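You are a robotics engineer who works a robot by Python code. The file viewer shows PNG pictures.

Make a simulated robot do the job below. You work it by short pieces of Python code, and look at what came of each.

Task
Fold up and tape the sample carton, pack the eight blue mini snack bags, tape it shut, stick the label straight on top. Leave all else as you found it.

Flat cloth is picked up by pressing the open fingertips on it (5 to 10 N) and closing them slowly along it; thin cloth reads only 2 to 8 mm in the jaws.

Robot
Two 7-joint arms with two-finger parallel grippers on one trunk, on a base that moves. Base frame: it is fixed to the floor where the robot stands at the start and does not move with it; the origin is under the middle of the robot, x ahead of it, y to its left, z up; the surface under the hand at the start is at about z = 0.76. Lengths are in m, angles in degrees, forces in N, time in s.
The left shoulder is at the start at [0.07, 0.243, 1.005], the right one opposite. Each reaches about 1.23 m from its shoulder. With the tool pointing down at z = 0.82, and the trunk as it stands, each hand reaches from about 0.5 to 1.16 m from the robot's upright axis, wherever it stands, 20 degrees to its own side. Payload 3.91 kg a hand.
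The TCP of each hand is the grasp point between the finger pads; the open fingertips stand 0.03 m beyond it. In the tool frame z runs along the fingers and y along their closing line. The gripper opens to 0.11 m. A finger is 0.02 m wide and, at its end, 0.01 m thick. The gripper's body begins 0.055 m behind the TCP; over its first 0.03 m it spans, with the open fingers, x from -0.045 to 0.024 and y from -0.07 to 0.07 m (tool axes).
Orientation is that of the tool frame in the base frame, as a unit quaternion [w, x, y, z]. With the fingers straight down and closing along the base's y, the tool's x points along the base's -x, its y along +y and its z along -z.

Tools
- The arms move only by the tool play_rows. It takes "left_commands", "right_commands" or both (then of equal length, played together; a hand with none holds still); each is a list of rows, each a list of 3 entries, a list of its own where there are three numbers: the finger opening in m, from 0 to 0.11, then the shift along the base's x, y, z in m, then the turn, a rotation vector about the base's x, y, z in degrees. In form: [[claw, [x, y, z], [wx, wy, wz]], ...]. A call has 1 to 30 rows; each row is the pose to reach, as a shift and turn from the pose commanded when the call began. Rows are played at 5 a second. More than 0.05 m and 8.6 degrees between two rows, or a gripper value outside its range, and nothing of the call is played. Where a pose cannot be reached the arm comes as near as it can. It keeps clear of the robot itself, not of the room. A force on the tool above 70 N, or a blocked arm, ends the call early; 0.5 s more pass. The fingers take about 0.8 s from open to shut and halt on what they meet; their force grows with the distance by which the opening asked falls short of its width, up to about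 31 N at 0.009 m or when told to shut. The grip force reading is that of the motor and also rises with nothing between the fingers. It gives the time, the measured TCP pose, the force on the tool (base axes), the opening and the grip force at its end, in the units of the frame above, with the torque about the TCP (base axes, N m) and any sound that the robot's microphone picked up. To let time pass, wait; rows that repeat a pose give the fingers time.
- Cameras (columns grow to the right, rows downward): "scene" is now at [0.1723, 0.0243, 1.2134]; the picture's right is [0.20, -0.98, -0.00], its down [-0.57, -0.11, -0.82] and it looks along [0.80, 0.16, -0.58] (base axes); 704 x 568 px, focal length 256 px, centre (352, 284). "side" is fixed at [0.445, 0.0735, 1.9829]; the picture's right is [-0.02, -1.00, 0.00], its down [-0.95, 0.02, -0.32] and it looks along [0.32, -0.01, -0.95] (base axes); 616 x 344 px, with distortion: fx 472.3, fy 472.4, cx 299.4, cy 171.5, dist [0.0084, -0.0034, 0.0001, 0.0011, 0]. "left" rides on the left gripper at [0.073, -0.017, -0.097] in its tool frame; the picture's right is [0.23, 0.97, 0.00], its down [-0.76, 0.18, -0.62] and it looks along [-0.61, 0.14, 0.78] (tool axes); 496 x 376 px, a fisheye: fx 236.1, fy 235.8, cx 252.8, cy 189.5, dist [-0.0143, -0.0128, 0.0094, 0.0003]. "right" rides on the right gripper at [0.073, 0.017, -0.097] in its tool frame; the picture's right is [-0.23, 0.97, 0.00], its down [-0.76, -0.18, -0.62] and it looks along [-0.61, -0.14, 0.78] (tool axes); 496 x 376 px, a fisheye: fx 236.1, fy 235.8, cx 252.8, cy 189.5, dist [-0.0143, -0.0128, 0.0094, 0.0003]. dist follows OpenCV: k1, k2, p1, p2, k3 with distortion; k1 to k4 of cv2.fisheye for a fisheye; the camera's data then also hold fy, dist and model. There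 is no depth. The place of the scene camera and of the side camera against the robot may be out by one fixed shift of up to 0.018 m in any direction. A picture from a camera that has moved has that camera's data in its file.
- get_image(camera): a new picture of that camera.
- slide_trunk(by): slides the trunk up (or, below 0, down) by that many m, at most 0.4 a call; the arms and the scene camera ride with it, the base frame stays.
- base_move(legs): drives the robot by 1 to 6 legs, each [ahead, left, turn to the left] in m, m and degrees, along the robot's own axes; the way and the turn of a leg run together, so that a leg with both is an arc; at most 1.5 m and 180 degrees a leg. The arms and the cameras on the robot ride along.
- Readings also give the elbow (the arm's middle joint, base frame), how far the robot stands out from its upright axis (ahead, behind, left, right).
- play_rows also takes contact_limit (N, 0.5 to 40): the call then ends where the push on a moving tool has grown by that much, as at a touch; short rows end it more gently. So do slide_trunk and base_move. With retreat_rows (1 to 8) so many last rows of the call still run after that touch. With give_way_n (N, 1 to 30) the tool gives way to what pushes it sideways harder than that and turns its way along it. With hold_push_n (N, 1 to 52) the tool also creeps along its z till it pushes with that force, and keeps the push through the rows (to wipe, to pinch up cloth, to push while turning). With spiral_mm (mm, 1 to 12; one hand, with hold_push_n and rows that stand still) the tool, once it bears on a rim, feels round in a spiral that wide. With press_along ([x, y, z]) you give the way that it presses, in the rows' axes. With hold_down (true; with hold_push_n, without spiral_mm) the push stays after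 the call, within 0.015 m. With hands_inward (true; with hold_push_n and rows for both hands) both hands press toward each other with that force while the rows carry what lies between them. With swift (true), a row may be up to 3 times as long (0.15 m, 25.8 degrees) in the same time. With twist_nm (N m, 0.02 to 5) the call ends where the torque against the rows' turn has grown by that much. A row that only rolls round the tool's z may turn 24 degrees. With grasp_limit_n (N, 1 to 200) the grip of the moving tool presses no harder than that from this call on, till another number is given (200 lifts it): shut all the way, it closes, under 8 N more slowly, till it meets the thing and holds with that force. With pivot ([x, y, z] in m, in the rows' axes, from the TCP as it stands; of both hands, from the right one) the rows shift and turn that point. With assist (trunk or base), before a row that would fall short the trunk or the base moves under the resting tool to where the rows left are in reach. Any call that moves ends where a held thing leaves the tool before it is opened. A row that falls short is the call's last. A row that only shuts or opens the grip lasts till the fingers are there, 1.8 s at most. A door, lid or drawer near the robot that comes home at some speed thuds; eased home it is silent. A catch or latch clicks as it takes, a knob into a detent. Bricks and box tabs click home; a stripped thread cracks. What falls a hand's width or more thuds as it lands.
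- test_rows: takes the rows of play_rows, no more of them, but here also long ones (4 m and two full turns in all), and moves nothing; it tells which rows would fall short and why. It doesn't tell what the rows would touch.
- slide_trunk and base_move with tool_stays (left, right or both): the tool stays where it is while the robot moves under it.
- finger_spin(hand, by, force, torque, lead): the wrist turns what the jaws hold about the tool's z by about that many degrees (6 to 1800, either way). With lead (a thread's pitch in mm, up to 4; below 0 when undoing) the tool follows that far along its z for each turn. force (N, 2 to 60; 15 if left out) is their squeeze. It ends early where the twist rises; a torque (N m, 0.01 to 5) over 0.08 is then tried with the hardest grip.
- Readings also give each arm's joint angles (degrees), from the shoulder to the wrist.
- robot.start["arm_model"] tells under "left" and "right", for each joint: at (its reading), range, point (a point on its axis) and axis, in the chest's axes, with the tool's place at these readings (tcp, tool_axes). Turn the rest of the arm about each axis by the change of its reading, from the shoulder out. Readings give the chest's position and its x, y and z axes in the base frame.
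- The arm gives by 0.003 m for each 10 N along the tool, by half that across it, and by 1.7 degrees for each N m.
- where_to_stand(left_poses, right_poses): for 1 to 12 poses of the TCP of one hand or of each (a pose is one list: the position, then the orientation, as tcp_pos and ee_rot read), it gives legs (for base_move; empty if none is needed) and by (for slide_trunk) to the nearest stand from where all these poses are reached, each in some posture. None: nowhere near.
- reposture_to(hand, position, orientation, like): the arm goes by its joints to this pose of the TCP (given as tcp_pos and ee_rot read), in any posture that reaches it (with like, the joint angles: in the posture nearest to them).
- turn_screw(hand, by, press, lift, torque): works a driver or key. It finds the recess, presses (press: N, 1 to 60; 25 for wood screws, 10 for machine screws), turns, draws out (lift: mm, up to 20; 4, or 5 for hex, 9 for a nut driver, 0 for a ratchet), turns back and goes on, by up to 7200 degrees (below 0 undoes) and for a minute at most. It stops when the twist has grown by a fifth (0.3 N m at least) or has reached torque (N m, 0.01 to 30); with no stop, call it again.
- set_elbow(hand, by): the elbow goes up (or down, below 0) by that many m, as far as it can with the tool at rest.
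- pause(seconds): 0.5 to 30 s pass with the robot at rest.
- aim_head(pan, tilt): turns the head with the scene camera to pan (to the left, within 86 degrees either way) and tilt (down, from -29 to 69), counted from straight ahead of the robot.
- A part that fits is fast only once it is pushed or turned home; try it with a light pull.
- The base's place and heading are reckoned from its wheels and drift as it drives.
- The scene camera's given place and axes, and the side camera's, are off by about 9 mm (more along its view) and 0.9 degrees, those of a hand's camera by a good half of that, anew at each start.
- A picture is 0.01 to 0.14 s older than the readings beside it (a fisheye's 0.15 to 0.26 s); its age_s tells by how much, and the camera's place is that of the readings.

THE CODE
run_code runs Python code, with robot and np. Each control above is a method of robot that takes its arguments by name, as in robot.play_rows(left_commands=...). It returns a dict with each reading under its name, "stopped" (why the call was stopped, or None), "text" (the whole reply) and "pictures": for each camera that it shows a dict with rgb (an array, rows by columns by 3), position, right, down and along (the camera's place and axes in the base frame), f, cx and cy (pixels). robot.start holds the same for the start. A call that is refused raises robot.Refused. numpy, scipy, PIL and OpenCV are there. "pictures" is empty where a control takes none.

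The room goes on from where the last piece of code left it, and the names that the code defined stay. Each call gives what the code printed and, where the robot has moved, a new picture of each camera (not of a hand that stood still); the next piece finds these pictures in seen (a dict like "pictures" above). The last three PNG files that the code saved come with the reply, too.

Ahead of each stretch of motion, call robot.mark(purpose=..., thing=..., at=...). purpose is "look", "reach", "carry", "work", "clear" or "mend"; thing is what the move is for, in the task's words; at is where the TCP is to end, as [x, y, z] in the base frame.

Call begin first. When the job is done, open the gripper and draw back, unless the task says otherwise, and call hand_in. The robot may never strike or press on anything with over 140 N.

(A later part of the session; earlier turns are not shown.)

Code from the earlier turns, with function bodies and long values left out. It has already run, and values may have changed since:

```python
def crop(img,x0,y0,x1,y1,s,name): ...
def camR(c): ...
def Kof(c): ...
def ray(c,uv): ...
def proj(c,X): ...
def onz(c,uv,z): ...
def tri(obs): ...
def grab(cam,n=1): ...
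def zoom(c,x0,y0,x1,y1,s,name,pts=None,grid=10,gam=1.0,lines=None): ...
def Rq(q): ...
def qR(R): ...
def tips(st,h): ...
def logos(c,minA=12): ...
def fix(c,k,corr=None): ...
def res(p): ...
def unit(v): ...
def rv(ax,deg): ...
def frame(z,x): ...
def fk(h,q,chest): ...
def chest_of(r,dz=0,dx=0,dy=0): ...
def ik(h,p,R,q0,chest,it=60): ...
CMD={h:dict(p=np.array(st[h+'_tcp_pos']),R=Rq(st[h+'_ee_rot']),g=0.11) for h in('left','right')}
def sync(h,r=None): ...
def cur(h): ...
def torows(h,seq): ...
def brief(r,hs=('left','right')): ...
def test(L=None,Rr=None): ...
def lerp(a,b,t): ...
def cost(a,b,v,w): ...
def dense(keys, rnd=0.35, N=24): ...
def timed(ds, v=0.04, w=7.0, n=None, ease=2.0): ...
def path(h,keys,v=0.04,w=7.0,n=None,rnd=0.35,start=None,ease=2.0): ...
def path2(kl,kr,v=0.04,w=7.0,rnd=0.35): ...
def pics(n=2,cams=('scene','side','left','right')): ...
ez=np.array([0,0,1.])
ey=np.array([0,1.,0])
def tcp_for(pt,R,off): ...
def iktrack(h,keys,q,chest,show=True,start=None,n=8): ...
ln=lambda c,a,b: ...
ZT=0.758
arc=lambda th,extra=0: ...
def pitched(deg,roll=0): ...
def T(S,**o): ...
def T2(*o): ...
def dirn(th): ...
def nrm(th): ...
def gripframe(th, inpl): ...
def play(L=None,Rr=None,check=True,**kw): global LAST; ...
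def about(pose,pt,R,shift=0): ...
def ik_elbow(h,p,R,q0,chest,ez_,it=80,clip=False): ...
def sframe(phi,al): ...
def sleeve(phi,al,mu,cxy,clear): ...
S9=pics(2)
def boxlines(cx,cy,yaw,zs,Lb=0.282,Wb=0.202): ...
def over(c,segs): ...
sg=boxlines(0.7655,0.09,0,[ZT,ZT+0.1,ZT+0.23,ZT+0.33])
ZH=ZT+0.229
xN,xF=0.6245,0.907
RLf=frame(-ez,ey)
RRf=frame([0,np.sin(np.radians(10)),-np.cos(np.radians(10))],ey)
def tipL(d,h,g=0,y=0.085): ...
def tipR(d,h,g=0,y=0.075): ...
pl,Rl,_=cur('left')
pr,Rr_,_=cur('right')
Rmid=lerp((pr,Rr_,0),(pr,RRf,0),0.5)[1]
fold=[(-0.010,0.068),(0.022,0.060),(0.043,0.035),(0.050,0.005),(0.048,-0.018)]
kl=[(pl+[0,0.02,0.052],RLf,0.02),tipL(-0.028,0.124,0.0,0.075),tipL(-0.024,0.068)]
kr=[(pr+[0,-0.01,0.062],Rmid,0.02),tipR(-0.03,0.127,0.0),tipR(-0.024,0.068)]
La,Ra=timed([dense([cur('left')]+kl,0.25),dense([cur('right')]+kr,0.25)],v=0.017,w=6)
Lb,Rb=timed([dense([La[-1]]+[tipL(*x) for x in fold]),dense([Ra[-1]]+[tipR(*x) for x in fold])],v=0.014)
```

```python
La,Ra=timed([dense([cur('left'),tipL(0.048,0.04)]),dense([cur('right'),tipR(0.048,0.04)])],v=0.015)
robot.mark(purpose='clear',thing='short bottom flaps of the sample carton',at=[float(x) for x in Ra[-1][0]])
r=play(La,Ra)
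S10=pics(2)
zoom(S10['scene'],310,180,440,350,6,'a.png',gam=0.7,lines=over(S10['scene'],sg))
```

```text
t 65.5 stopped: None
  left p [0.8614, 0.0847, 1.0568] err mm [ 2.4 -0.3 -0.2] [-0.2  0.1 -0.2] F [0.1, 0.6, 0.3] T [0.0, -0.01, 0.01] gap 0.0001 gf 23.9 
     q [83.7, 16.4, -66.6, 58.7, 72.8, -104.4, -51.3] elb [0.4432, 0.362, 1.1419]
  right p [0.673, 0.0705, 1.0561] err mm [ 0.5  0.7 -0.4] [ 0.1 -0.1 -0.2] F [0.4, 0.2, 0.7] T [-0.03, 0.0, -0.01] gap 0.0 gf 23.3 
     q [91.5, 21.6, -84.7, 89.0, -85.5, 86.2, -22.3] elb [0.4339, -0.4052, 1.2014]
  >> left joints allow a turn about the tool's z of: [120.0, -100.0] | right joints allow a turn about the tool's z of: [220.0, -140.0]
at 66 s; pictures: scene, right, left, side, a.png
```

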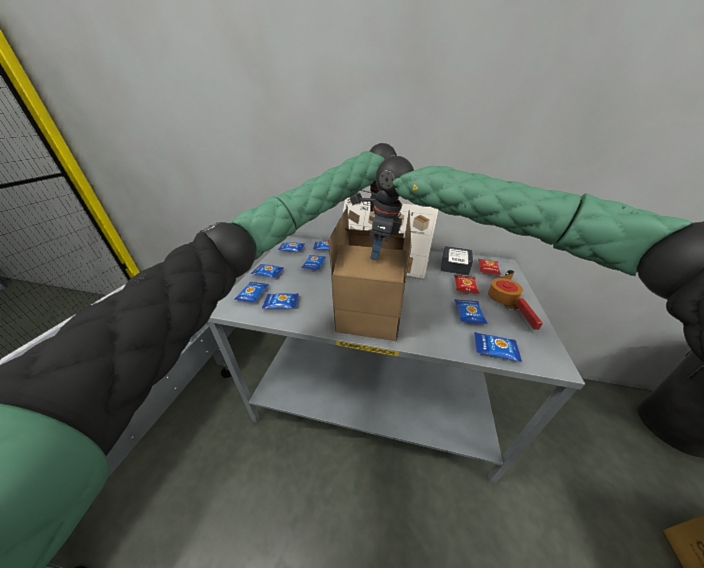

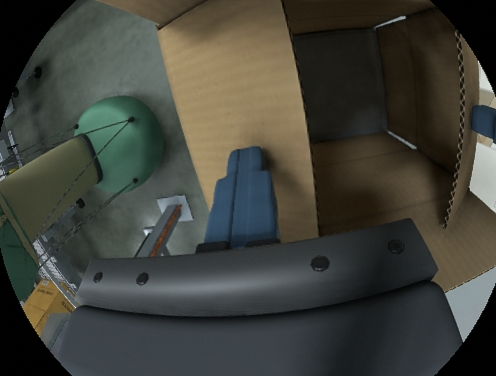

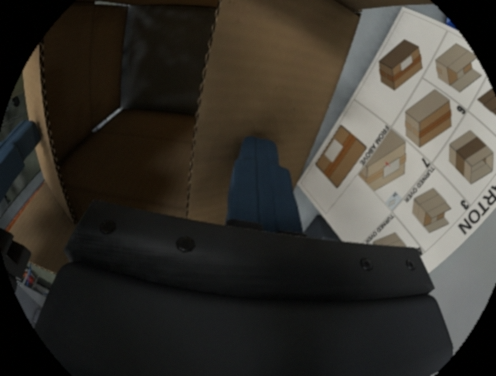

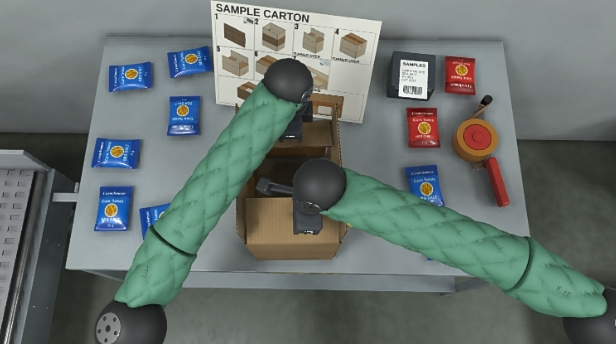

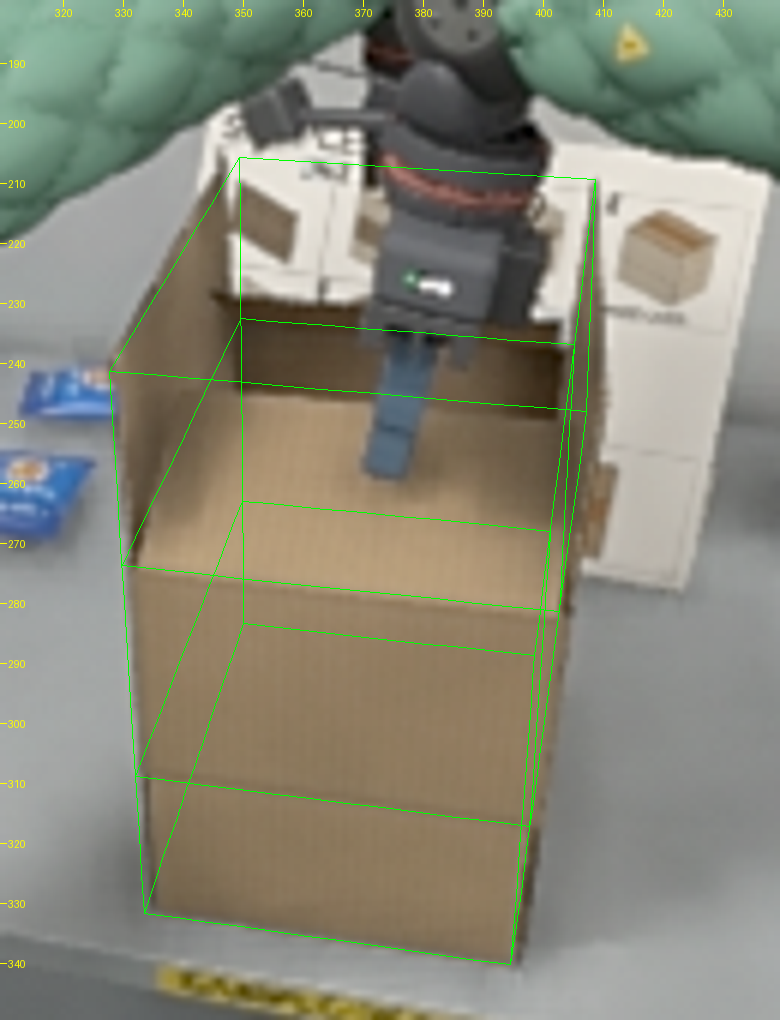

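```python
robot.mark(purpose='work',thing='short bottom flaps of the sample carton',at=[float(x) for x in tipR(0.032,-0.037)[0]])
r=robot.set_elbow(hand='left',by=0.1); LAST=r; brief(r,['left'])
deep=[(0.048,0.0),(0.044,-0.022),(0.032,-0.037)]
La,Ra=timed([dense([cur('left')]+[tipL(*x) for x in deep]),dense([cur('right')]+[tipR(*x) for x in deep])],v=0.013)
r=play(La,Ra)
S11=pics(1)
La,Ra=timed([dense([cur('left'),tipL(0.04,-0.02),tipL(0.045,0.045)]),dense([cur('right'),tipR(0.04,-0.02),tipR(0.045,0.045)])],v=0.018)
robot.mark(purpose='clear',thing='short bottom flaps of the sample carton',at=[float(x) for x in Ra[-1][0]])
r=play(La,Ra)
S12=pics(2)
zoom(S12['scene'],310,180,440,350,6,'a.png',gam=0.7,lines=over(S12['scene'],sg))
zoom(S11['right'],0,0,496,376,2,'b.png',gam=0.7)
```

```text
t 67.0 stopped: None
  left p [0.8592, 0.0839, 1.0566] err mm [ 0.2 -1.1 -0.4] [-0.2  0.1 -0.2] F [0.6, 1.2, 0.0] T [-0.01, 0.02, 0.01] gap 0.0001 gf 23.5 
     q [96.9, 18.4, -94.7, 58.7, 96.7, -90.6, -50.0] elb [0.4395, 0.3787, 1.2404]
t 69.3 stopped: None
  left p [0.8743, 0.0842, 0.9821] err mm [-0.7 -0.8  2.1] [-0.3  0.  -0.2] F [-1.6, -0.2, 5.2] T [-0.01, 0.02, 0.01] gap 0.0001 gf 23.6 
     q [92.6, 16.8, -95.7, 55.0, 94.8, -86.8, -52.1] elb [0.4445, 0.3643, 1.2061]
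  right p [0.6558, 0.0709, 0.9802] err mm [-0.7  1.1  0.7] [ 0.1 -0.1 -0.2] F [1.9, 1.2, 5.9] T [0.0, -0.04, 0.0] gap 0.0 gf 23.4 
     q [87.6, 22.5, -87.4, 91.7, -89.1, 82.0, -20.9] elb [0.4339, -0.4154, 1.1652]
  >> left joints allow a turn about the tool's z of: [110.0, -220.0] | right joints allow a turn about the tool's z of: [190.0, -150.0]
t 71.2 stopped: None
  left p [0.8604, 0.086, 1.0612] err mm [-1.6  1.  -0.8] [-0.2  0.  -0.2] F [0.2, -0.6, 0.0] T [0.02, 0.05, 0.01] gap 0.0001 gf 23.7 
     q [96.8, 18.3, -93.9, 58.1, 96.1, -91.3, -50.3] elb [0.4384, 0.3783, 1.2428]
  right p [0.6705, 0.0695, 1.0593] err mm [ 1.  -0.3 -2.2] [ 0.1 -0.1 -0.2] F [-0.4, 0.3, -0.2] T [0.02, -0.03, 0.03] gap 0.0 gf 23.6 
     q [91.8, 21.8, -84.5, 89.4, -85.3, 86.6, -22.0] elb [0.4289, -0.4078, 1.2035]
  >> left joints allow a turn about the tool's z of: [120.0, -220.0] | right joints allow a turn about the tool's z of: [220.0, -140.0]
at 71 s; pictures: scene, right, left, side, a.png, b.png
```

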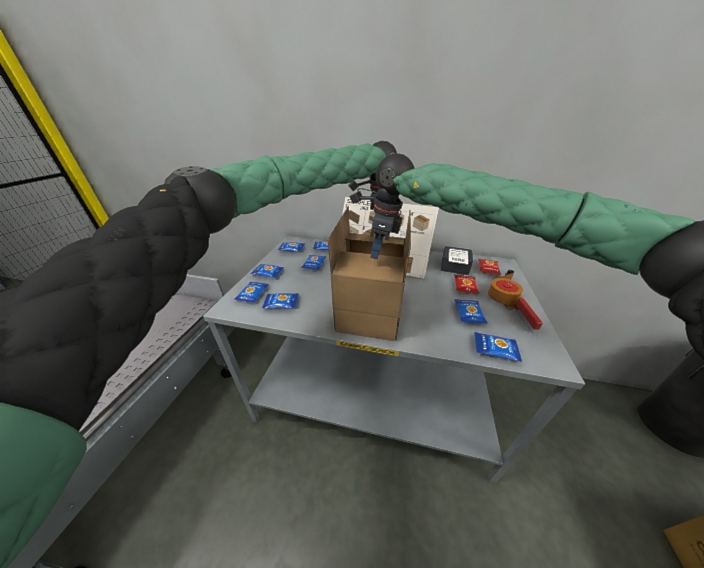

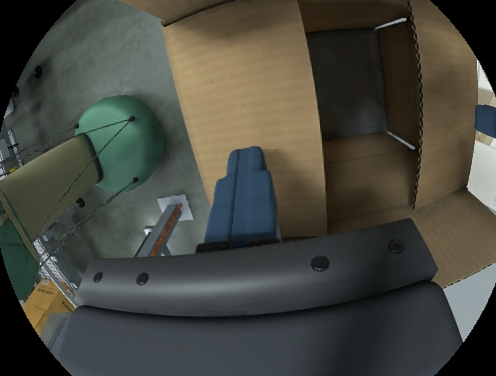

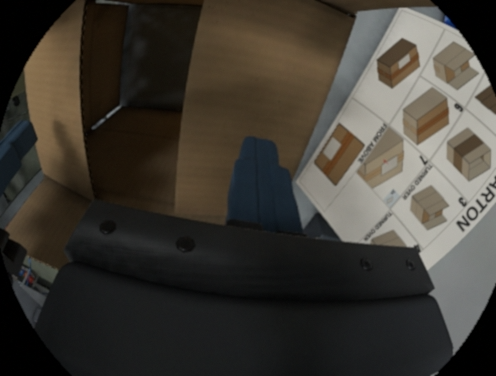

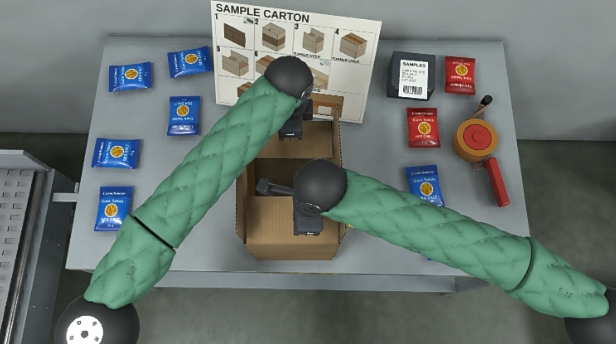

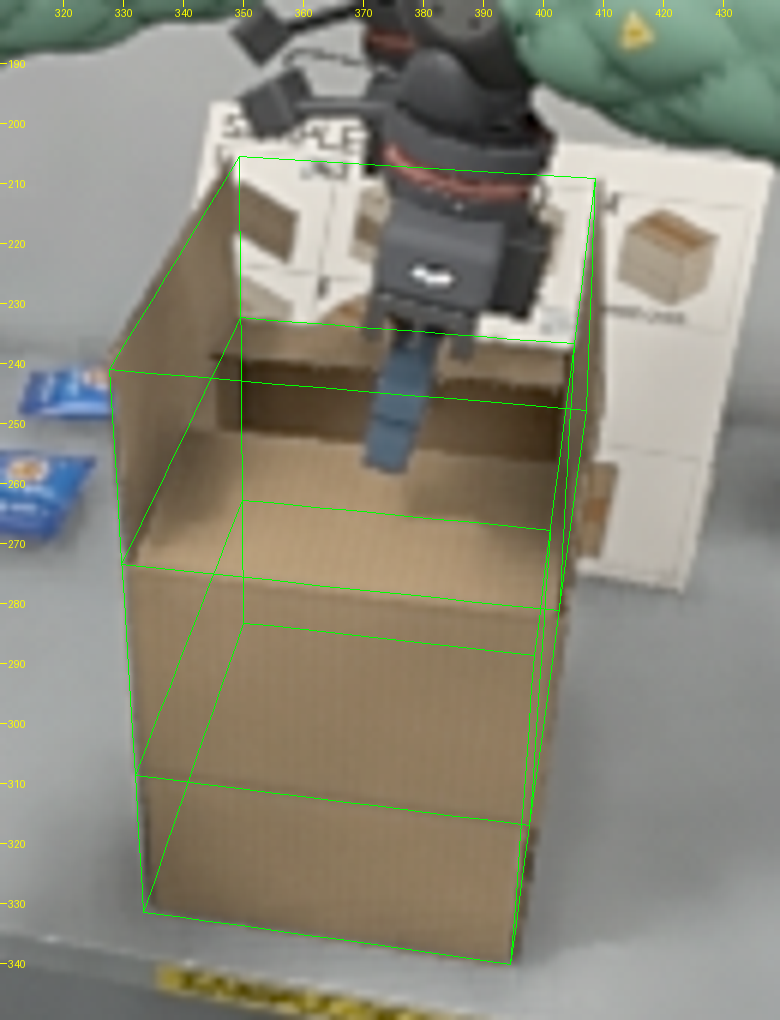

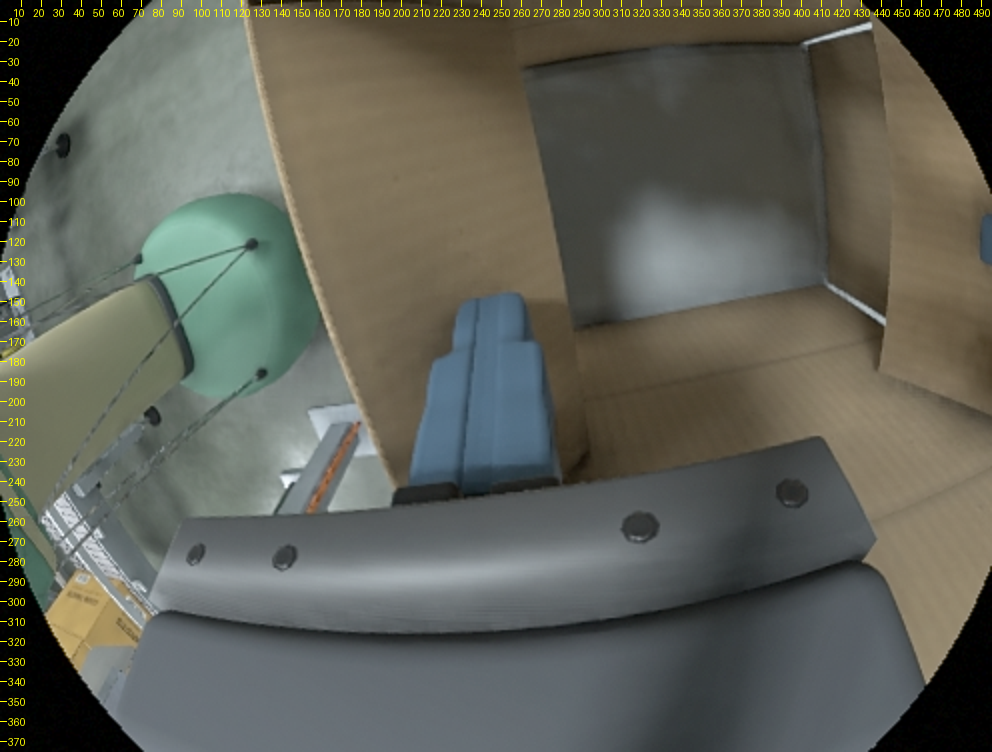

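```python
def flapfit(c,uv,xh,sgn,zh=None,Lf=0.1):
    zh=zh or ZH; best=None
    for el in np.arange(-80,80,0.5):
        a=np.array([xh+sgn*Lf*np.cos(np.radians(el)),-0.1,zh+Lf*np.sin(np.radians(el))])
        P_=proj(c,np.linspace(a,a+[0,0.4,0],200)); d=np.linalg.norm(P_-uv,axis=1).min()
        if best is None or d<best[0]: best=(round(d,1),el)
    return best
print('now near',flapfit(S12['scene'],(360,252.5),xN,1),'far',flapfit(S12['scene'],(360,239.7),xF,-1),flapfit(S12['right'],(419,100),xF,-1),flapfit(S12['left'],(86,100),xN,1))
print('before near',flapfit(S10['scene'],(360,245.5),xN,1),'far',flapfit(S10['scene'],(360,229.7),xF,-1))
print('deep far',flapfit(S11['right'],(443,110),xF,-1),'near',flapfit(S11['right'],(275,100),xN,1))
```

```text
now near (np.float64(0.2), np.float64(13.5)) far (np.float64(0.2), np.float64(13.0)) (np.float64(0.4), np.float64(-80.0)) (np.float64(0.8), np.float64(7.5))
before near (np.float64(0.3), np.float64(32.0)) far (np.float64(0.1), np.float64(32.0))
deep far (np.float64(6.4), np.float64(-43.0)) near (np.float64(1.2), np.float64(-58.0))
at 71 s; pictures: none, as the robot has not moved
```

```python
RLh=frame([0.5,-0.5,-0.707],[-0.5,0.5,-0.707]); RRh=frame([0,np.sin(np.radians(32)),-np.cos(np.radians(32))],ey)
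TIPBOX=np.array([[a*0.01,b*0.0095,0.03] for a in(-1,1) for b in(-1,1)])
def onflap(R,hinge,inw,ang,r,off=0.0,g=0.0):
    # flap at ang from upright, folding toward inw; tip touches its outer face at radius r
    a=np.radians(ang); d=ez*np.cos(a)+inw*np.sin(a); n=-inw*np.cos(a)+ez*np.sin(a)
    P_=TIPBOX@R.T; sup=(P_@n).min(); cen=R[:,2]*0.03
    tipc=hinge+d*r+n*(0.002+off+(cen@n-sup))
    return (tipc-cen,R,g)
yC=0.089; xh=0.722
hL=np.array([xh,yC+0.101,ZT+0.231]); hR=np.array([xh,yC-0.101,ZT+0.231])
fl=lambda a,off=0:onflap(RLh,hL,-ey,a,0.075+0.003*a/90,off)
fr=lambda a,off=0:onflap(RRh,hR,ey,a,0.075-0.015*a/90,off)
pl,Rl,_=cur('left');pr,Rr_,_=cur('right')
kl=[(pl+[-0.01,0.0,0.095],lerp(cur('left'),fl(0),0.2)[1],0),(fl(0,0.03)[0]+[0,0,0.07],RLh,0),fl(0,0.012)]
kr=[(pr+[0,0.0,0.095],lerp(cur('right'),fr(0),0.3)[1],0),(fr(0,0.03)[0]+[0,0,0.07],RRh,0),fr(0,0.012)]
La,Ra=timed([dense([cur('left')]+kl,0.3),dense([cur('right')]+kr,0.3)],v=0.03,w=7)
for s in(La,Ra): print([tuple(np.round((p+R[:,2]*0.03),3).tolist()) for p,R,g in s])
robot.mark(purpose='reach',thing='long bottom flaps of the sample carton',at=[float(x) for x in Ra[-1][0]])
r=play(La,Ra)
angs=np.arange(0,41,4)
robot.mark(purpose='work',thing='long bottom flaps of the sample carton',at=[float(x) for x in fr(90)[0]])
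r=play([fl(0,0.005)]+[fl(a) for a in angs],[fr(0,0.005)]+[fr(a) for a in angs],contact_limit=12)
```

```text
[(0.861, 0.085, 1.041), (0.86, 0.084, 1.06), (0.857, 0.082, 1.087), (0.852, 0.085, 1.113), (0.837, 0.1, 1.124), (0.821, 0.117, 1.128), (0.804, 0.136, 1.129), (0.788, 0.156, 1.129), (0.771, 0.175, 1.13), (0.754, 0.195, 1.131), (0.738, 0.214, 1.13), (0.723, 0.229, 1.118), (0.722, 0.223, 1.091), (0.722, 0.218, 1.073), (0.722, 0.216, 1.064)]
[(0.67, 0.075, 1.041), (0.67, 0.076, 1.06), (0.67, 0.077, 1.088), (0.671, 0.074, 1.114), (0.676, 0.062, 1.125), (0.682, 0.046, 1.129), (0.689, 0.03, 1.13), (0.696, 0.013, 1.131), (0.702, -0.003, 1.131), (0.709, -0.02, 1.132), (0.716, -0.036, 1.13), (0.722, -0.048, 1.118), (0.722, -0.041, 1.091), (0.722, -0.037, 1.073), (0.722, -0.034, 1.064)]
t 75.4 stopped: None
  left p [0.7071, 0.2314, 1.085] err mm [ 0.1  0.7 -0.2] [-0.2  0.1  0.1] F [-0.3, -0.3, -0.2] T [0.0, 0.04, -0.01] gap 0.0001 gf 23.5 
     q [89.2, 56.9, -84.5, 105.7, 86.9, -49.4, 5.2] elb [0.2465, 0.6748, 1.1839]
  right p [0.7212, -0.0487, 1.0882] err mm [-0.8  1.7 -1.2] [-0.4  0.1 -0.2] F [0.5, 0.5, 0.0] T [0.0, 0.0, 0.03] gap 0.0 gf 23.2 
     q [84.4, 34.0, -73.8, 88.0, -76.6, 77.1, -37.2] elb [0.3826, -0.5157, 1.1505]
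  >> left joints allow a turn about the tool's z of: [170.0, -160.0] | right joints allow a turn about the tool's z of: [250.0, -130.0]
t 77.5 stopped: stopped in row 7 (right hand): the force on the tool changed by as much as was asked; the commanded pose now lies on the row's line, as far along as the tool got
  left p [0.7081, 0.2056, 1.0871] err mm [ 1.1 43.6 13.4] [0.4 0.3 0.6] F [-1.2, 5.0, -1.8] T [0.09, 0.01, 0.01] gap 0.0001 gf 23.4 
     q [89.3, 54.8, -84.3, 106.1, 84.3, -50.5, 8.8] elb [0.2592, 0.6636, 1.1871]
  right p [0.7225, -0.0251, 1.0889] err mm [  0.5 -37.2  18.8] [-0.6  0.2 -0.3] F [-0.1, -4.5, 0.9] T [-0.07, 0.0, 0.01] gap 0.0 gf 23.6 
     q [84.7, 32.0, -74.0, 87.3, -77.3, 76.8, -35.9] elb [0.3955, -0.498, 1.1524]
  >> left joints allow a turn about the tool's z of: [180.0, -160.0] | right joints allow a turn about the tool's z of: [250.0, -130.0] | stopped in row 7 (right hand): the force on the tool changed by as much as was asked; the commanded pose now lies on the row's line, as far along as the tool got
at 77 s; pictures: scene, right, left, side
```

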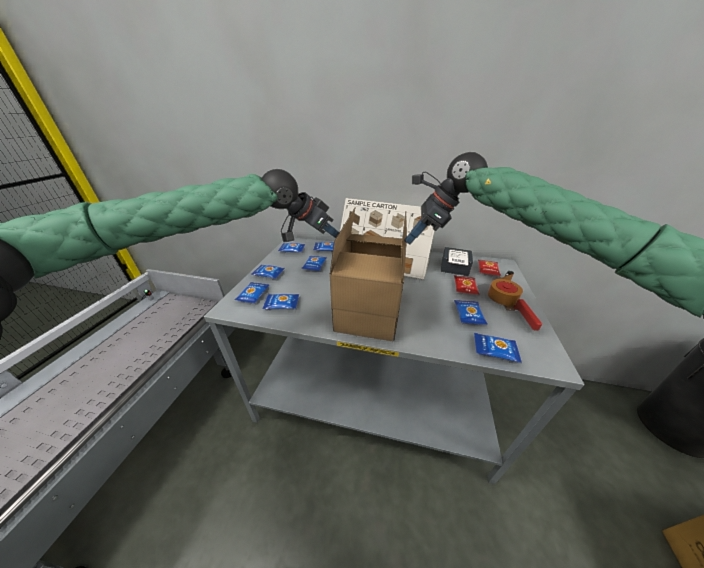

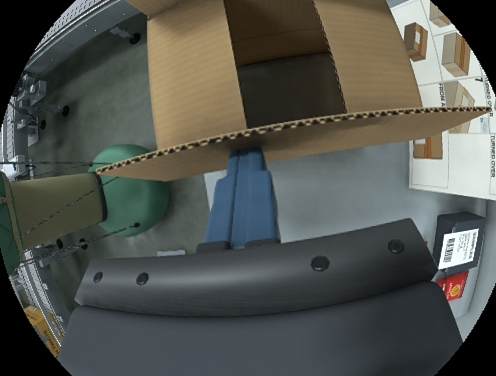

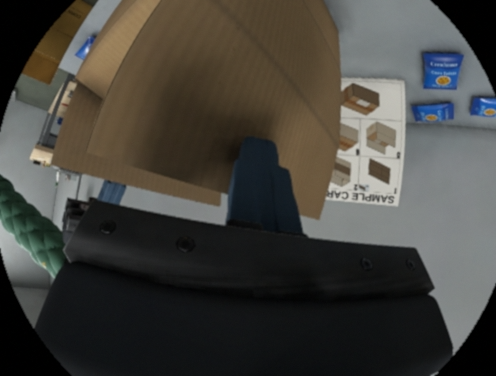

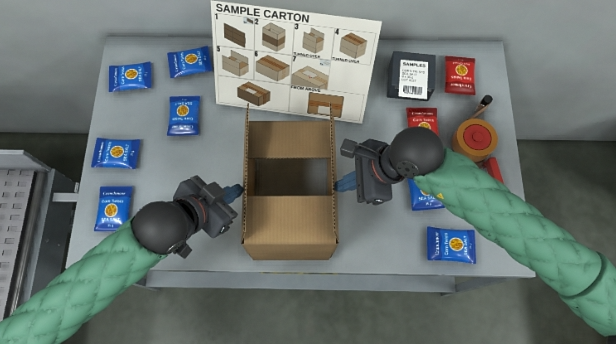

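```python
S13=pics(3)
zoom(S13['scene'],310,190,440,350,6,'a.png',gam=0.7,lines=over(S13['scene'],sg))
zoom(S13['side'],225,95,355,270,6,'b.png',gam=0.7)
zoom(S13['right'],80,0,496,200,3,'c.png',gam=0.7)
```

```text
at 77 s; pictures: a.png, b.png, c.png
```

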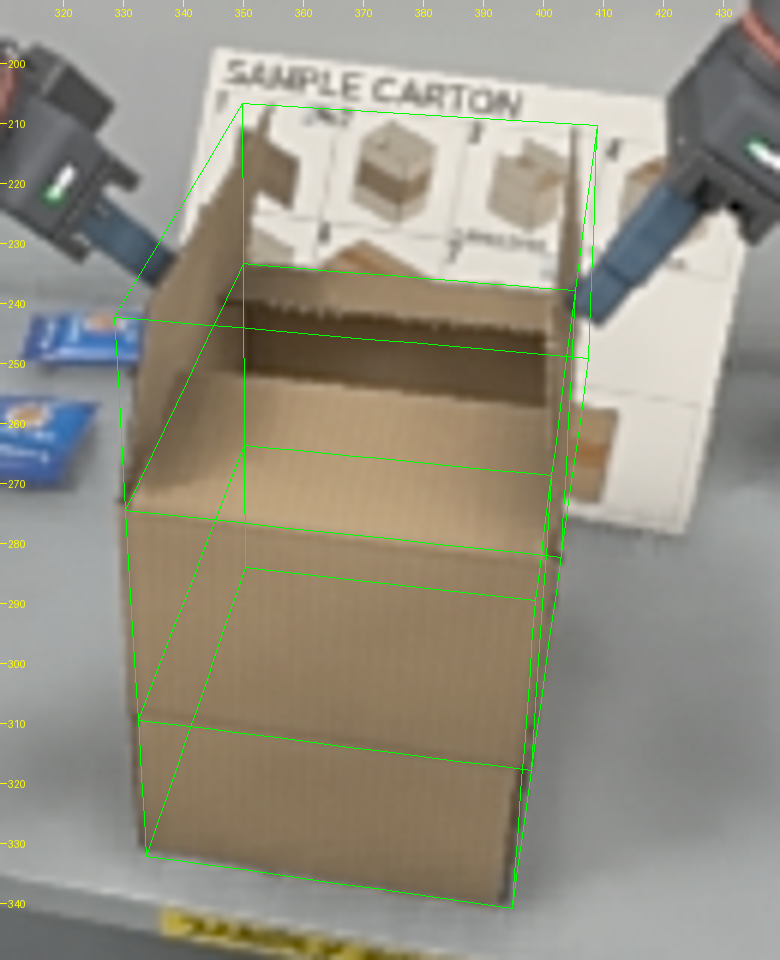

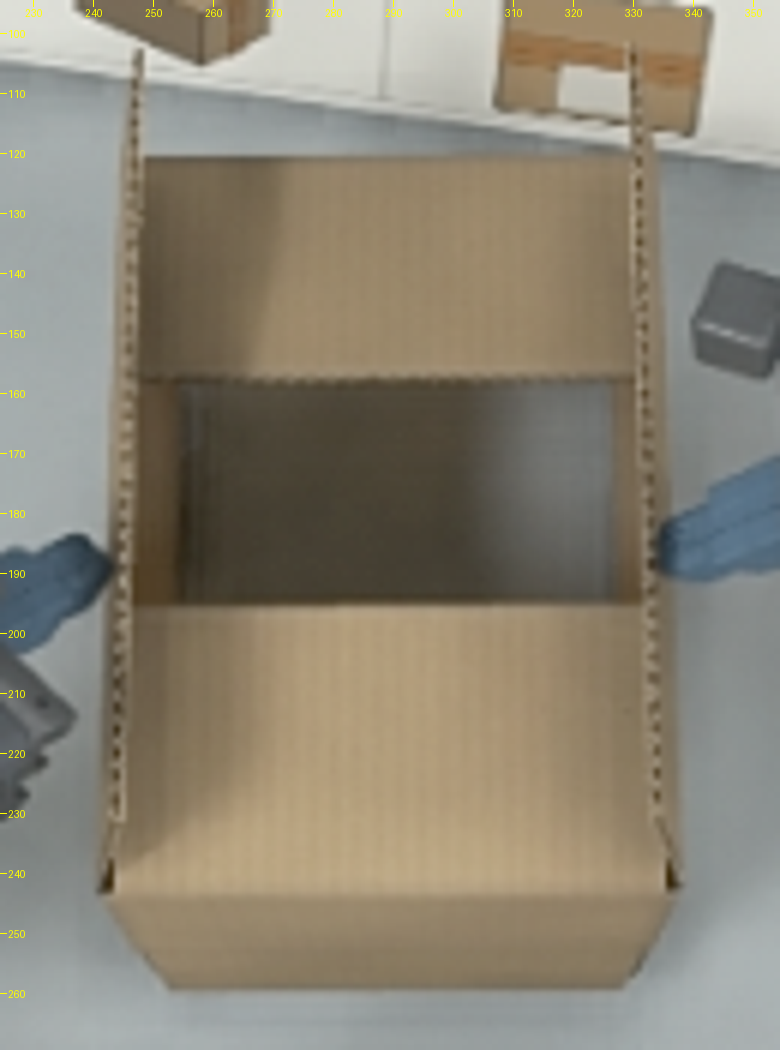

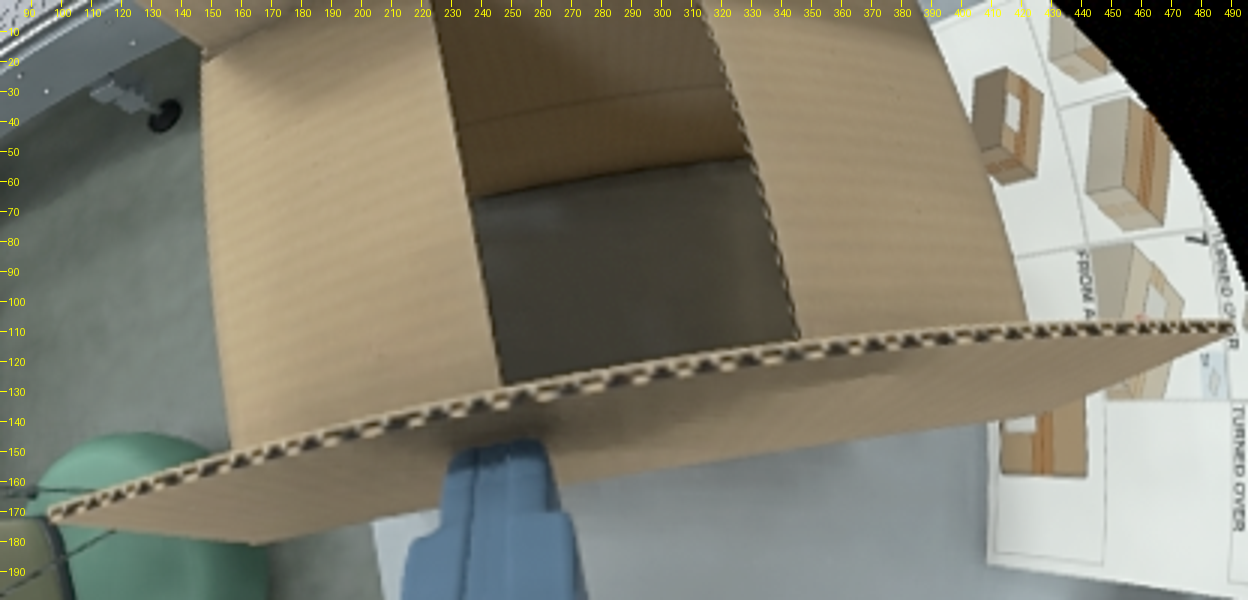

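```python
CMD['left']['R']=RLh; CMD['right']['R']=RRh
print(fl(10)[0],fr(10)[0])
angs=np.arange(12,22.1,1.25)
r=play([fl(a) for a in angs],[fr(a) for a in angs],contact_limit=14)
S14=pics(2,('scene','side','right'))
zoom(S14['scene'],310,190,440,350,6,'a.png',gam=0.7,lines=over(S14['scene'],sg))
```

```text
[0.707  0.204  1.0865] [ 0.722  -0.0245  1.0883]
t 78.8 stopped: stopped in row 4 (right hand): the force on the tool changed by as much as was asked; the commanded pose now lies on the row's line, as far along as the tool got
  left p [0.7065, 0.2047, 1.0876] err mm [-0.5 18.6  3.3] [ 0.2 -0.1  0.6] F [-0.1, 5.3, -0.7] T [0.09, 0.02, 0.07] gap 0.0001 gf 23.6 
     q [89.1, 54.8, -84.0, 106.4, 83.5, -50.4, 9.3] elb [0.2608, 0.6609, 1.1861]
  right p [0.7229, -0.0262, 1.0882] err mm [  0.9 -17.7   4.7] [-0.7  0.2 -0.3] F [-0.8, -5.7, 0.4] T [-0.09, 0.02, -0.02] gap 0.0 gf 23.8 
     q [84.6, 32.1, -74.0, 87.3, -77.4, 76.9, -35.9] elb [0.3937, -0.5008, 1.1518]
  >> left joints allow a turn about the tool's z of: [180.0, -160.0] | right joints allow a turn about the tool's z of: [250.0, -130.0] | stopped in row 4 (right hand): the force on the tool changed by as much as was asked; the commanded pose now lies on the row's line, as far along as the tool got
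at 79 s; pictures: scene, side, a.png
```

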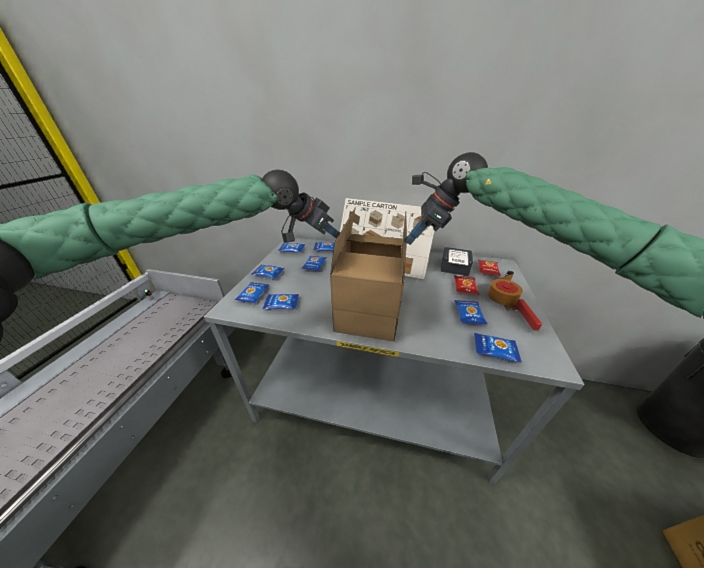

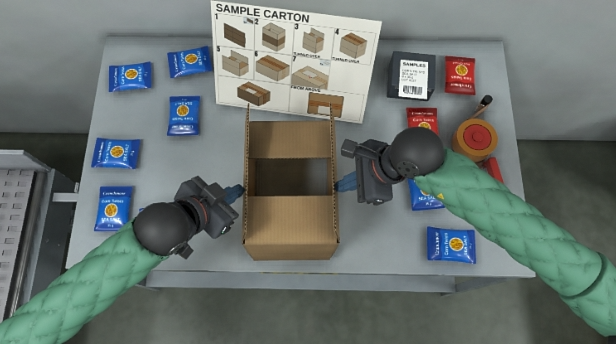

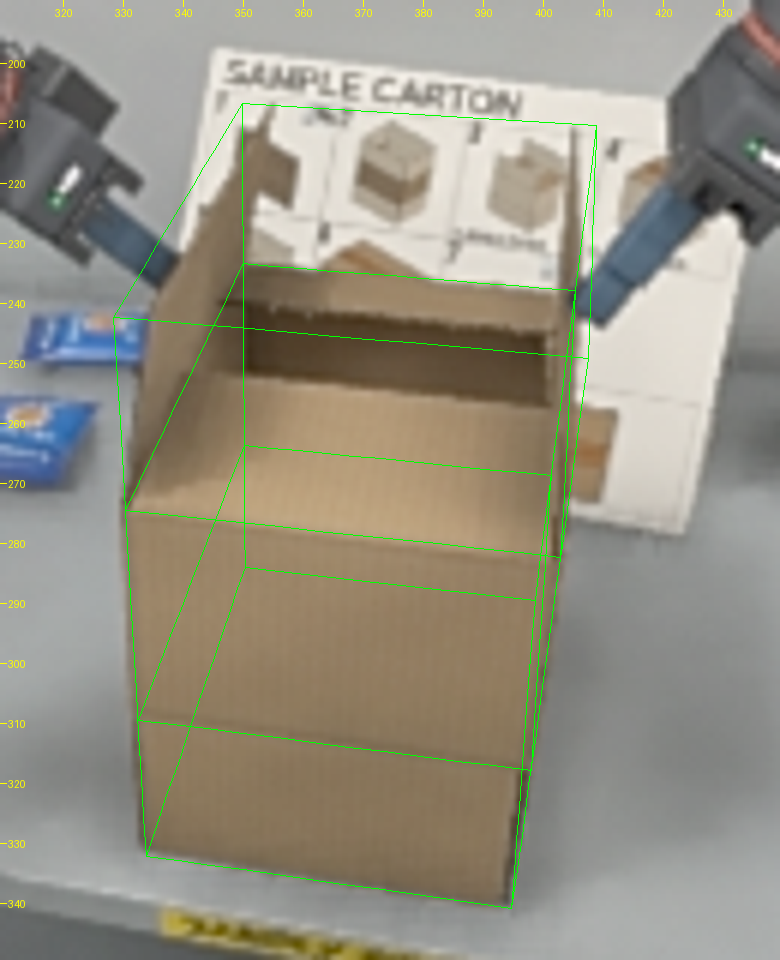

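```python
xC=0.766
RLm=frame([0,-np.sin(np.radians(12)),-np.cos(np.radians(12))],ey)
RRt=frame([0,np.sin(np.radians(36)),-np.cos(np.radians(36))],ey)
tipat=lambda pt,R,g=0.0:(np.array(pt)-R[:,2]*0.03,R,g)
pl,Rl,_=cur('left');pr,Rr_,_=cur('right')
kl=[(pl+[0,0.012,0.012],RLh,0),tipat([0.74,0.205,ZH+0.135],lerp((pl,RLh,0),(pl,RLm,0),0.55)[1],0.05),tipat([xC,0.13,ZH+0.125],RLm,0.11),tipat([xC,0.13,ZH+0.001],RLm,0.11)]
kr=[(pr+[0,-0.012,0.012],RRh,0),tipat([0.77,-0.035,ZH+0.125],RRt),tipat([0.80,-0.008,ZH+0.122],RRt)]
La=path('left',kl,v=0.028,rnd=0.3); Ra=path('right',kr,v=0.02,rnd=0.3)
print([tuple(np.round((p+R[:,2]*0.03),3).tolist()) for p,R,g in La])
robot.mark(purpose='mend',thing='short bottom flaps of the sample carton',at=[float(x) for x in La[-1][0]])
r=play(La,Ra)
S15=pics(3)
zoom(S15['side'],225,95,375,270,6,'a.png',gam=0.7)
zoom(S15['right'],0,0,496,260,2.6,'b.png',gam=0.7,grid=20)
zoom(S15['scene'],310,180,440,350,6,'c.png',gam=0.7,lines=over(S15['scene'],sg))
```

```text
[(0.722, 0.196, 1.073), (0.724, 0.201, 1.083), (0.728, 0.202, 1.093), (0.732, 0.203, 1.102), (0.736, 0.203, 1.111), (0.74, 0.199, 1.118), (0.746, 0.186, 1.119), (0.753, 0.166, 1.117), (0.76, 0.146, 1.113), (0.765, 0.132, 1.094), (0.766, 0.13, 1.068), (0.766, 0.13, 1.041), (0.766, 0.13, 1.015), (0.766, 0.13, 0.997), (0.766, 0.13, 0.988)]
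t 82.3 stopped: None
  left p [0.7651, 0.1351, 1.0181] err mm [-0.9 -1.1  0.8] [-0.5  0.3 -0.4] F [-0.6, -1.0, 1.6] T [-0.01, -0.05, -0.02] gap 0.1084 gf 0.1 
     q [92.5, 34.1, -90.6, 81.1, 100.2, -81.7, -43.9] elb [0.3858, 0.5136, 1.2019]
  right p [0.7983, -0.025, 1.1342] err mm [-1.7  0.6  0.9] [ 0.4 -0.2  0.2] F [-0.8, 0.4, -0.1] T [0.01, -0.03, 0.01] gap 0.0 gf 24.1 
     q [86.7, 26.5, -71.1, 73.1, -73.2, 78.9, -44.5] elb [0.418, -0.4541, 1.1682]
  >> left joints allow a turn about the tool's z of: [120.0, -220.0] | right joints allow a turn about the tool's z of: [250.0, -120.0]
at 82 s; pictures: scene, right, left, side, a.png, b.png, c.png
```

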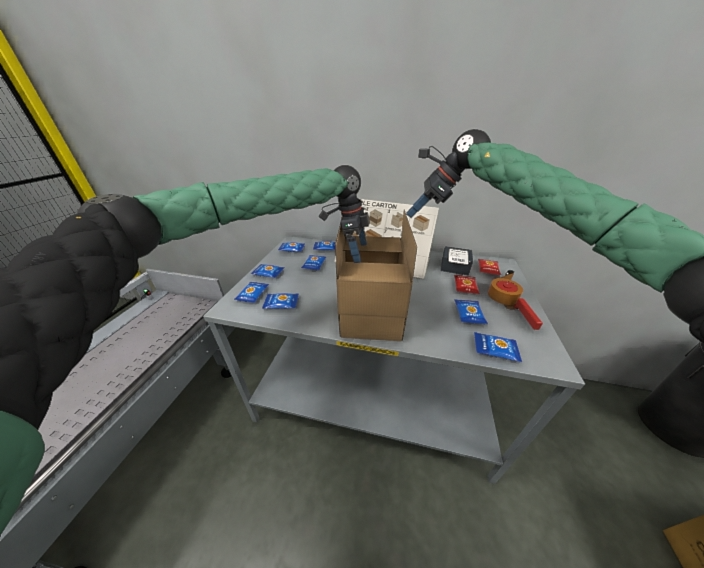

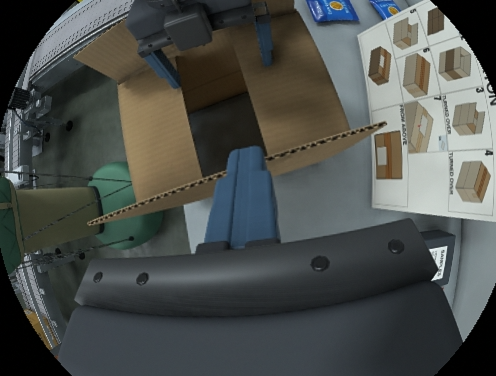

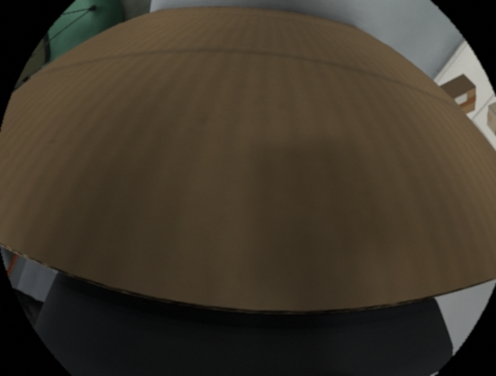

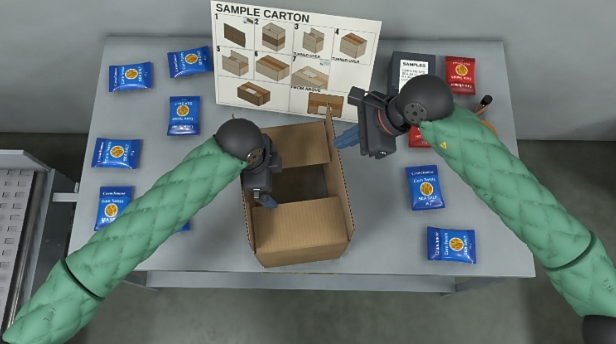

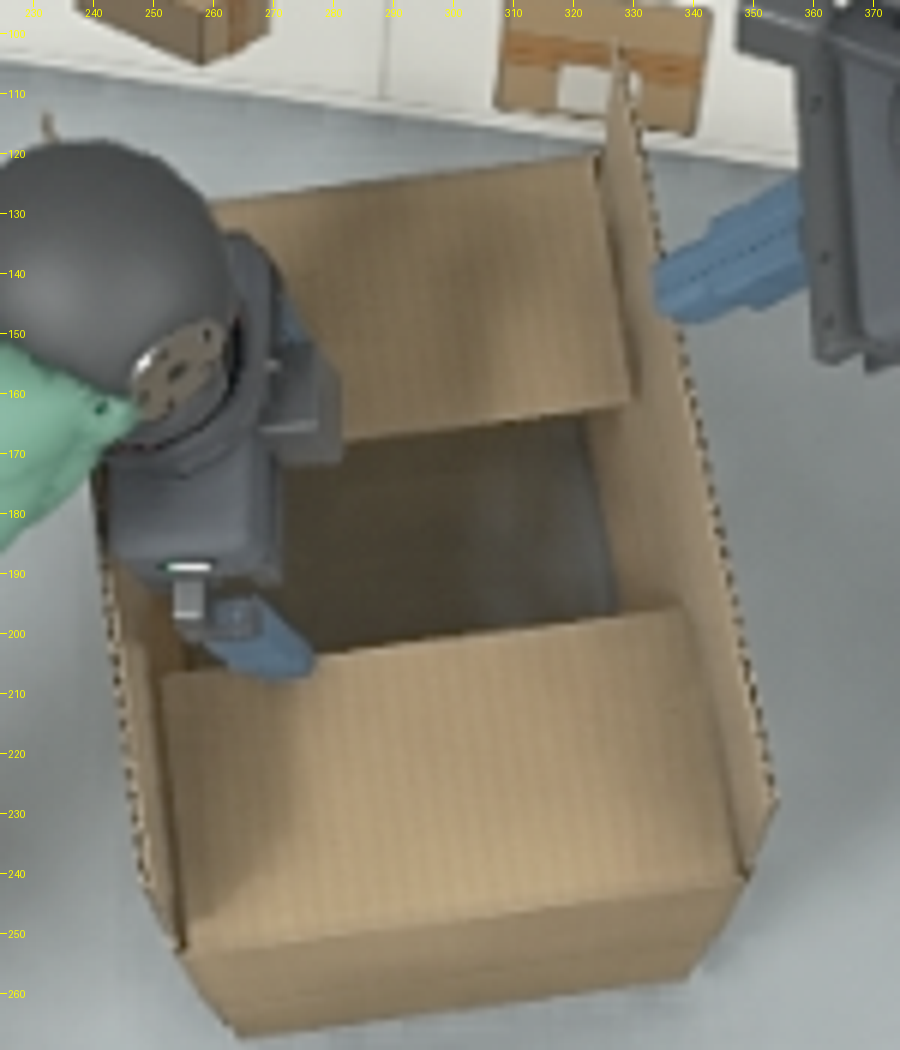

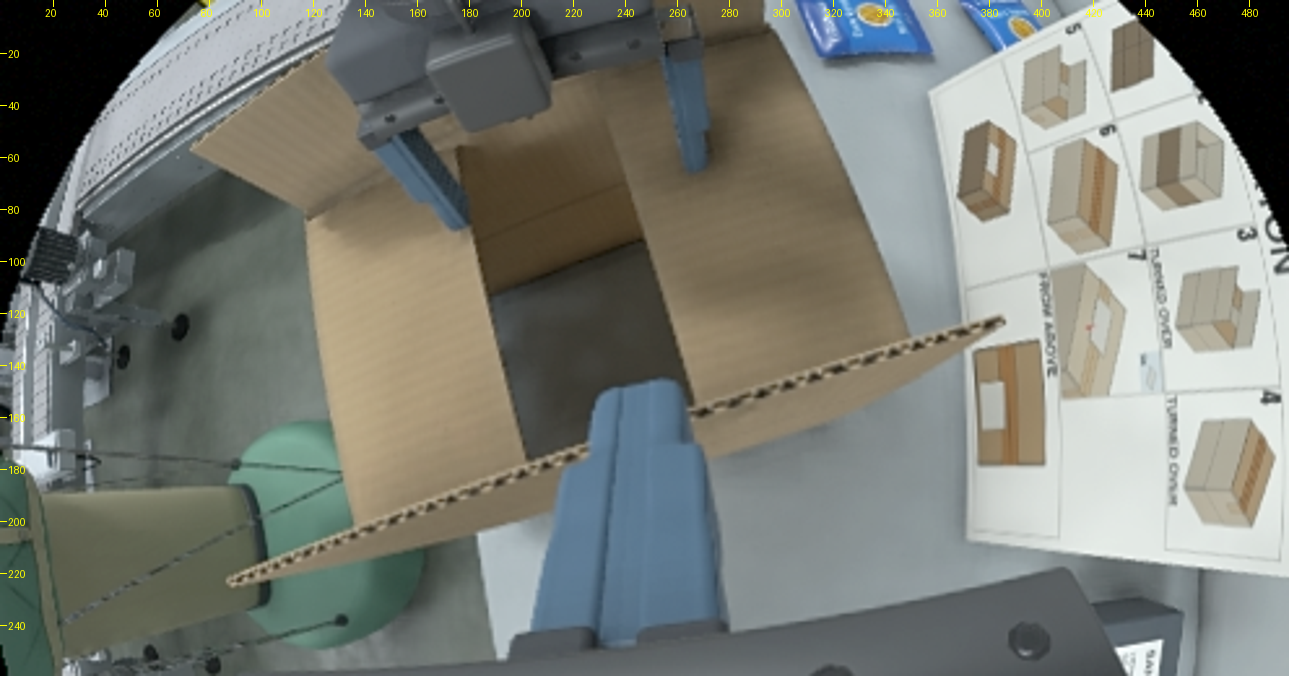

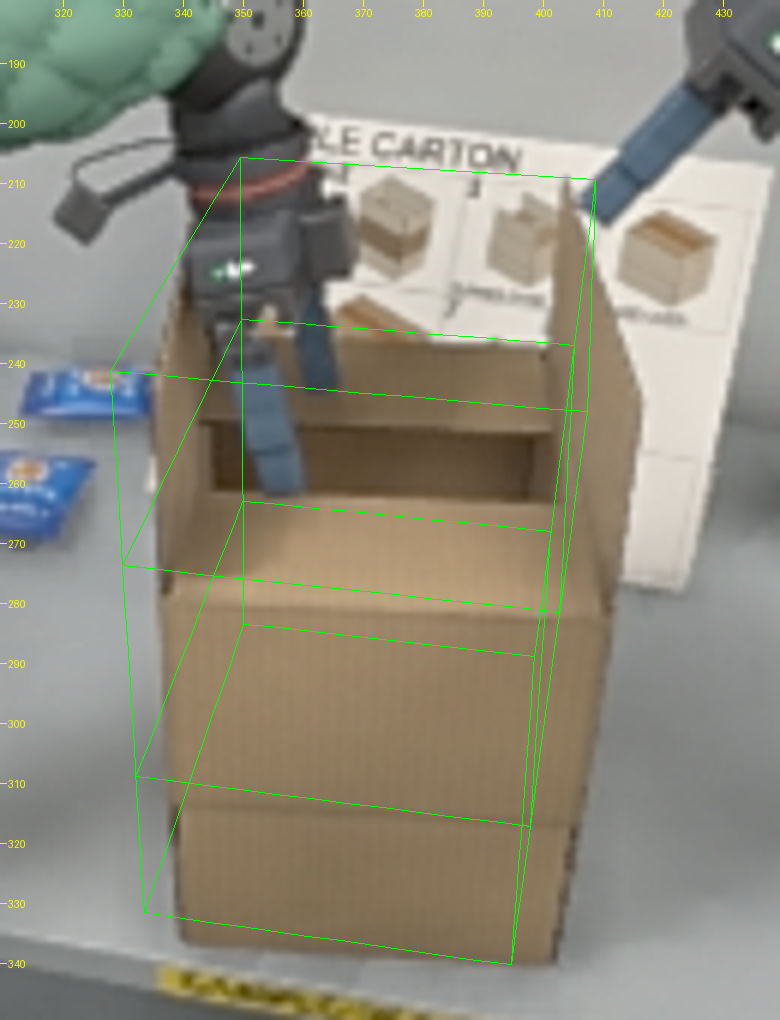

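```python
S=S15
hnl=T(S,side=(254.3,252.7),scene=(336.3,278.5),right=(118,84))
hnr=T(S,side=(349.3,240.3),scene=(411,282))
hfr=onz(S['side'],[(324.5,120)],hnr[2])[0]; print(hfr)
tn=T(S,side=(354,227.3),scene=(416.3,245.5),right=(88,223))
tf=T(S,side=(326.8,101),scene=(404,208.5),right=(385.5,123))
print(onz(S['side'],[(264,267),(338.5,257.3)],ZT))
az=lambda d:np.degrees(np.arctan2(d[1],d[0]))
print(az(hfr-hnr),az(tf-tn),az(hnl-hnr)-90,np.linalg.norm(hnl-hnr),np.linalg.norm(hfr-hnr),np.linalg.norm(tf-tn))
```

```text
[0.6042 0.1658 0.9882] [0.6, 0.7, 1.8]
[ 0.6276 -0.0337  0.9872] [0.5, 0.4]
[0.9088 0.0069 0.9872]
[ 0.6323 -0.0325  1.0936] [0.4, 0.3, 0.2]
[0.9018 0.0061 1.0916] [1.1, 0.3, 2.3]
[[ 0.6061  0.1622  0.758 ]
 [ 0.6268 -0.0299  0.758 ]]
8.228277503001582 8.161515718066346 6.673686753277565 0.2009274590099936 0.28418453653612685 0.27227579097319743
at 82 s; pictures: none, as the robot has not moved
```

```python
bx=unit((hfr-hnr)*[1,1,0]); by=np.cross(ez,bx)
hR=hnr+bx*0.19; hR[2]=0.9895; hR=hR+by*0.0005; print(hR)
def leanR(deg): return frame(by*np.sin(np.radians(deg))-ez*np.cos(np.radians(deg)),by)
RRt=leanR(45)
def fdir(inw,a): a=np.radians(a); return ez*np.cos(a)+inw*np.sin(a), -inw*np.cos(a)+ez*np.sin(a)
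def pin(R,hinge,inw,a,r,off=(0,0,0.03),n_=0.0,g=0.0):
    d,n=fdir(inw,a); return (hinge+d*r+n*n_-R@np.array(off),R,g)
LF=0.103
Ra=path('right',[pin(RRt,hR,by,0,LF+0.008,n_=-0.001)],v=0.012,w=4,ease=1)
Ra+=[pin(RRt,hR,by,0,LF+s,n_=-0.001) for s in np.arange(0.006,-0.0061,-0.0015)]
robot.mark(purpose='work',thing='long bottom flap of the sample carton',at=[float(x) for x in pin(RRt,hR,by,90,0.06,(-0.01,0,0.03))[0]])
r=play(None,Ra,contact_limit=7)
print(np.array(r['right_tcp_pos'])+Rq(r['right_ee_rot'])[:,2]*0.03)
```

```text
[ 0.8155 -0.0061  0.9895]
t 85.2 stopped: stopped in row 12 (right hand): the force on the tool changed by as much as was asked; the commanded pose now lies on the row's line, as far along as the tool got
  right p [0.8175, -0.0247, 1.1158] err mm [-0.9  1.4  8.1] [ 0.4 -0.1 -0. ] F [-0.1, -0.8, 0.2] T [-0.04, 0.0, -0.01] gap 0.0 gf 23.5 
     q [82.8, 24.1, -66.5, 66.2, -66.7, 80.6, -57.7] elb [0.4261, -0.4322, 1.1336]
  >> right joints allow a turn about the tool's z of: [260.0, -110.0] | stopped in row 12 (right hand): the force on the tool changed by as much as was asked; the commanded pose now lies on the row's line, as far along as the tool got
[ 0.8145 -0.0035  1.0947]
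at 85 s; pictures: scene, right, side
```

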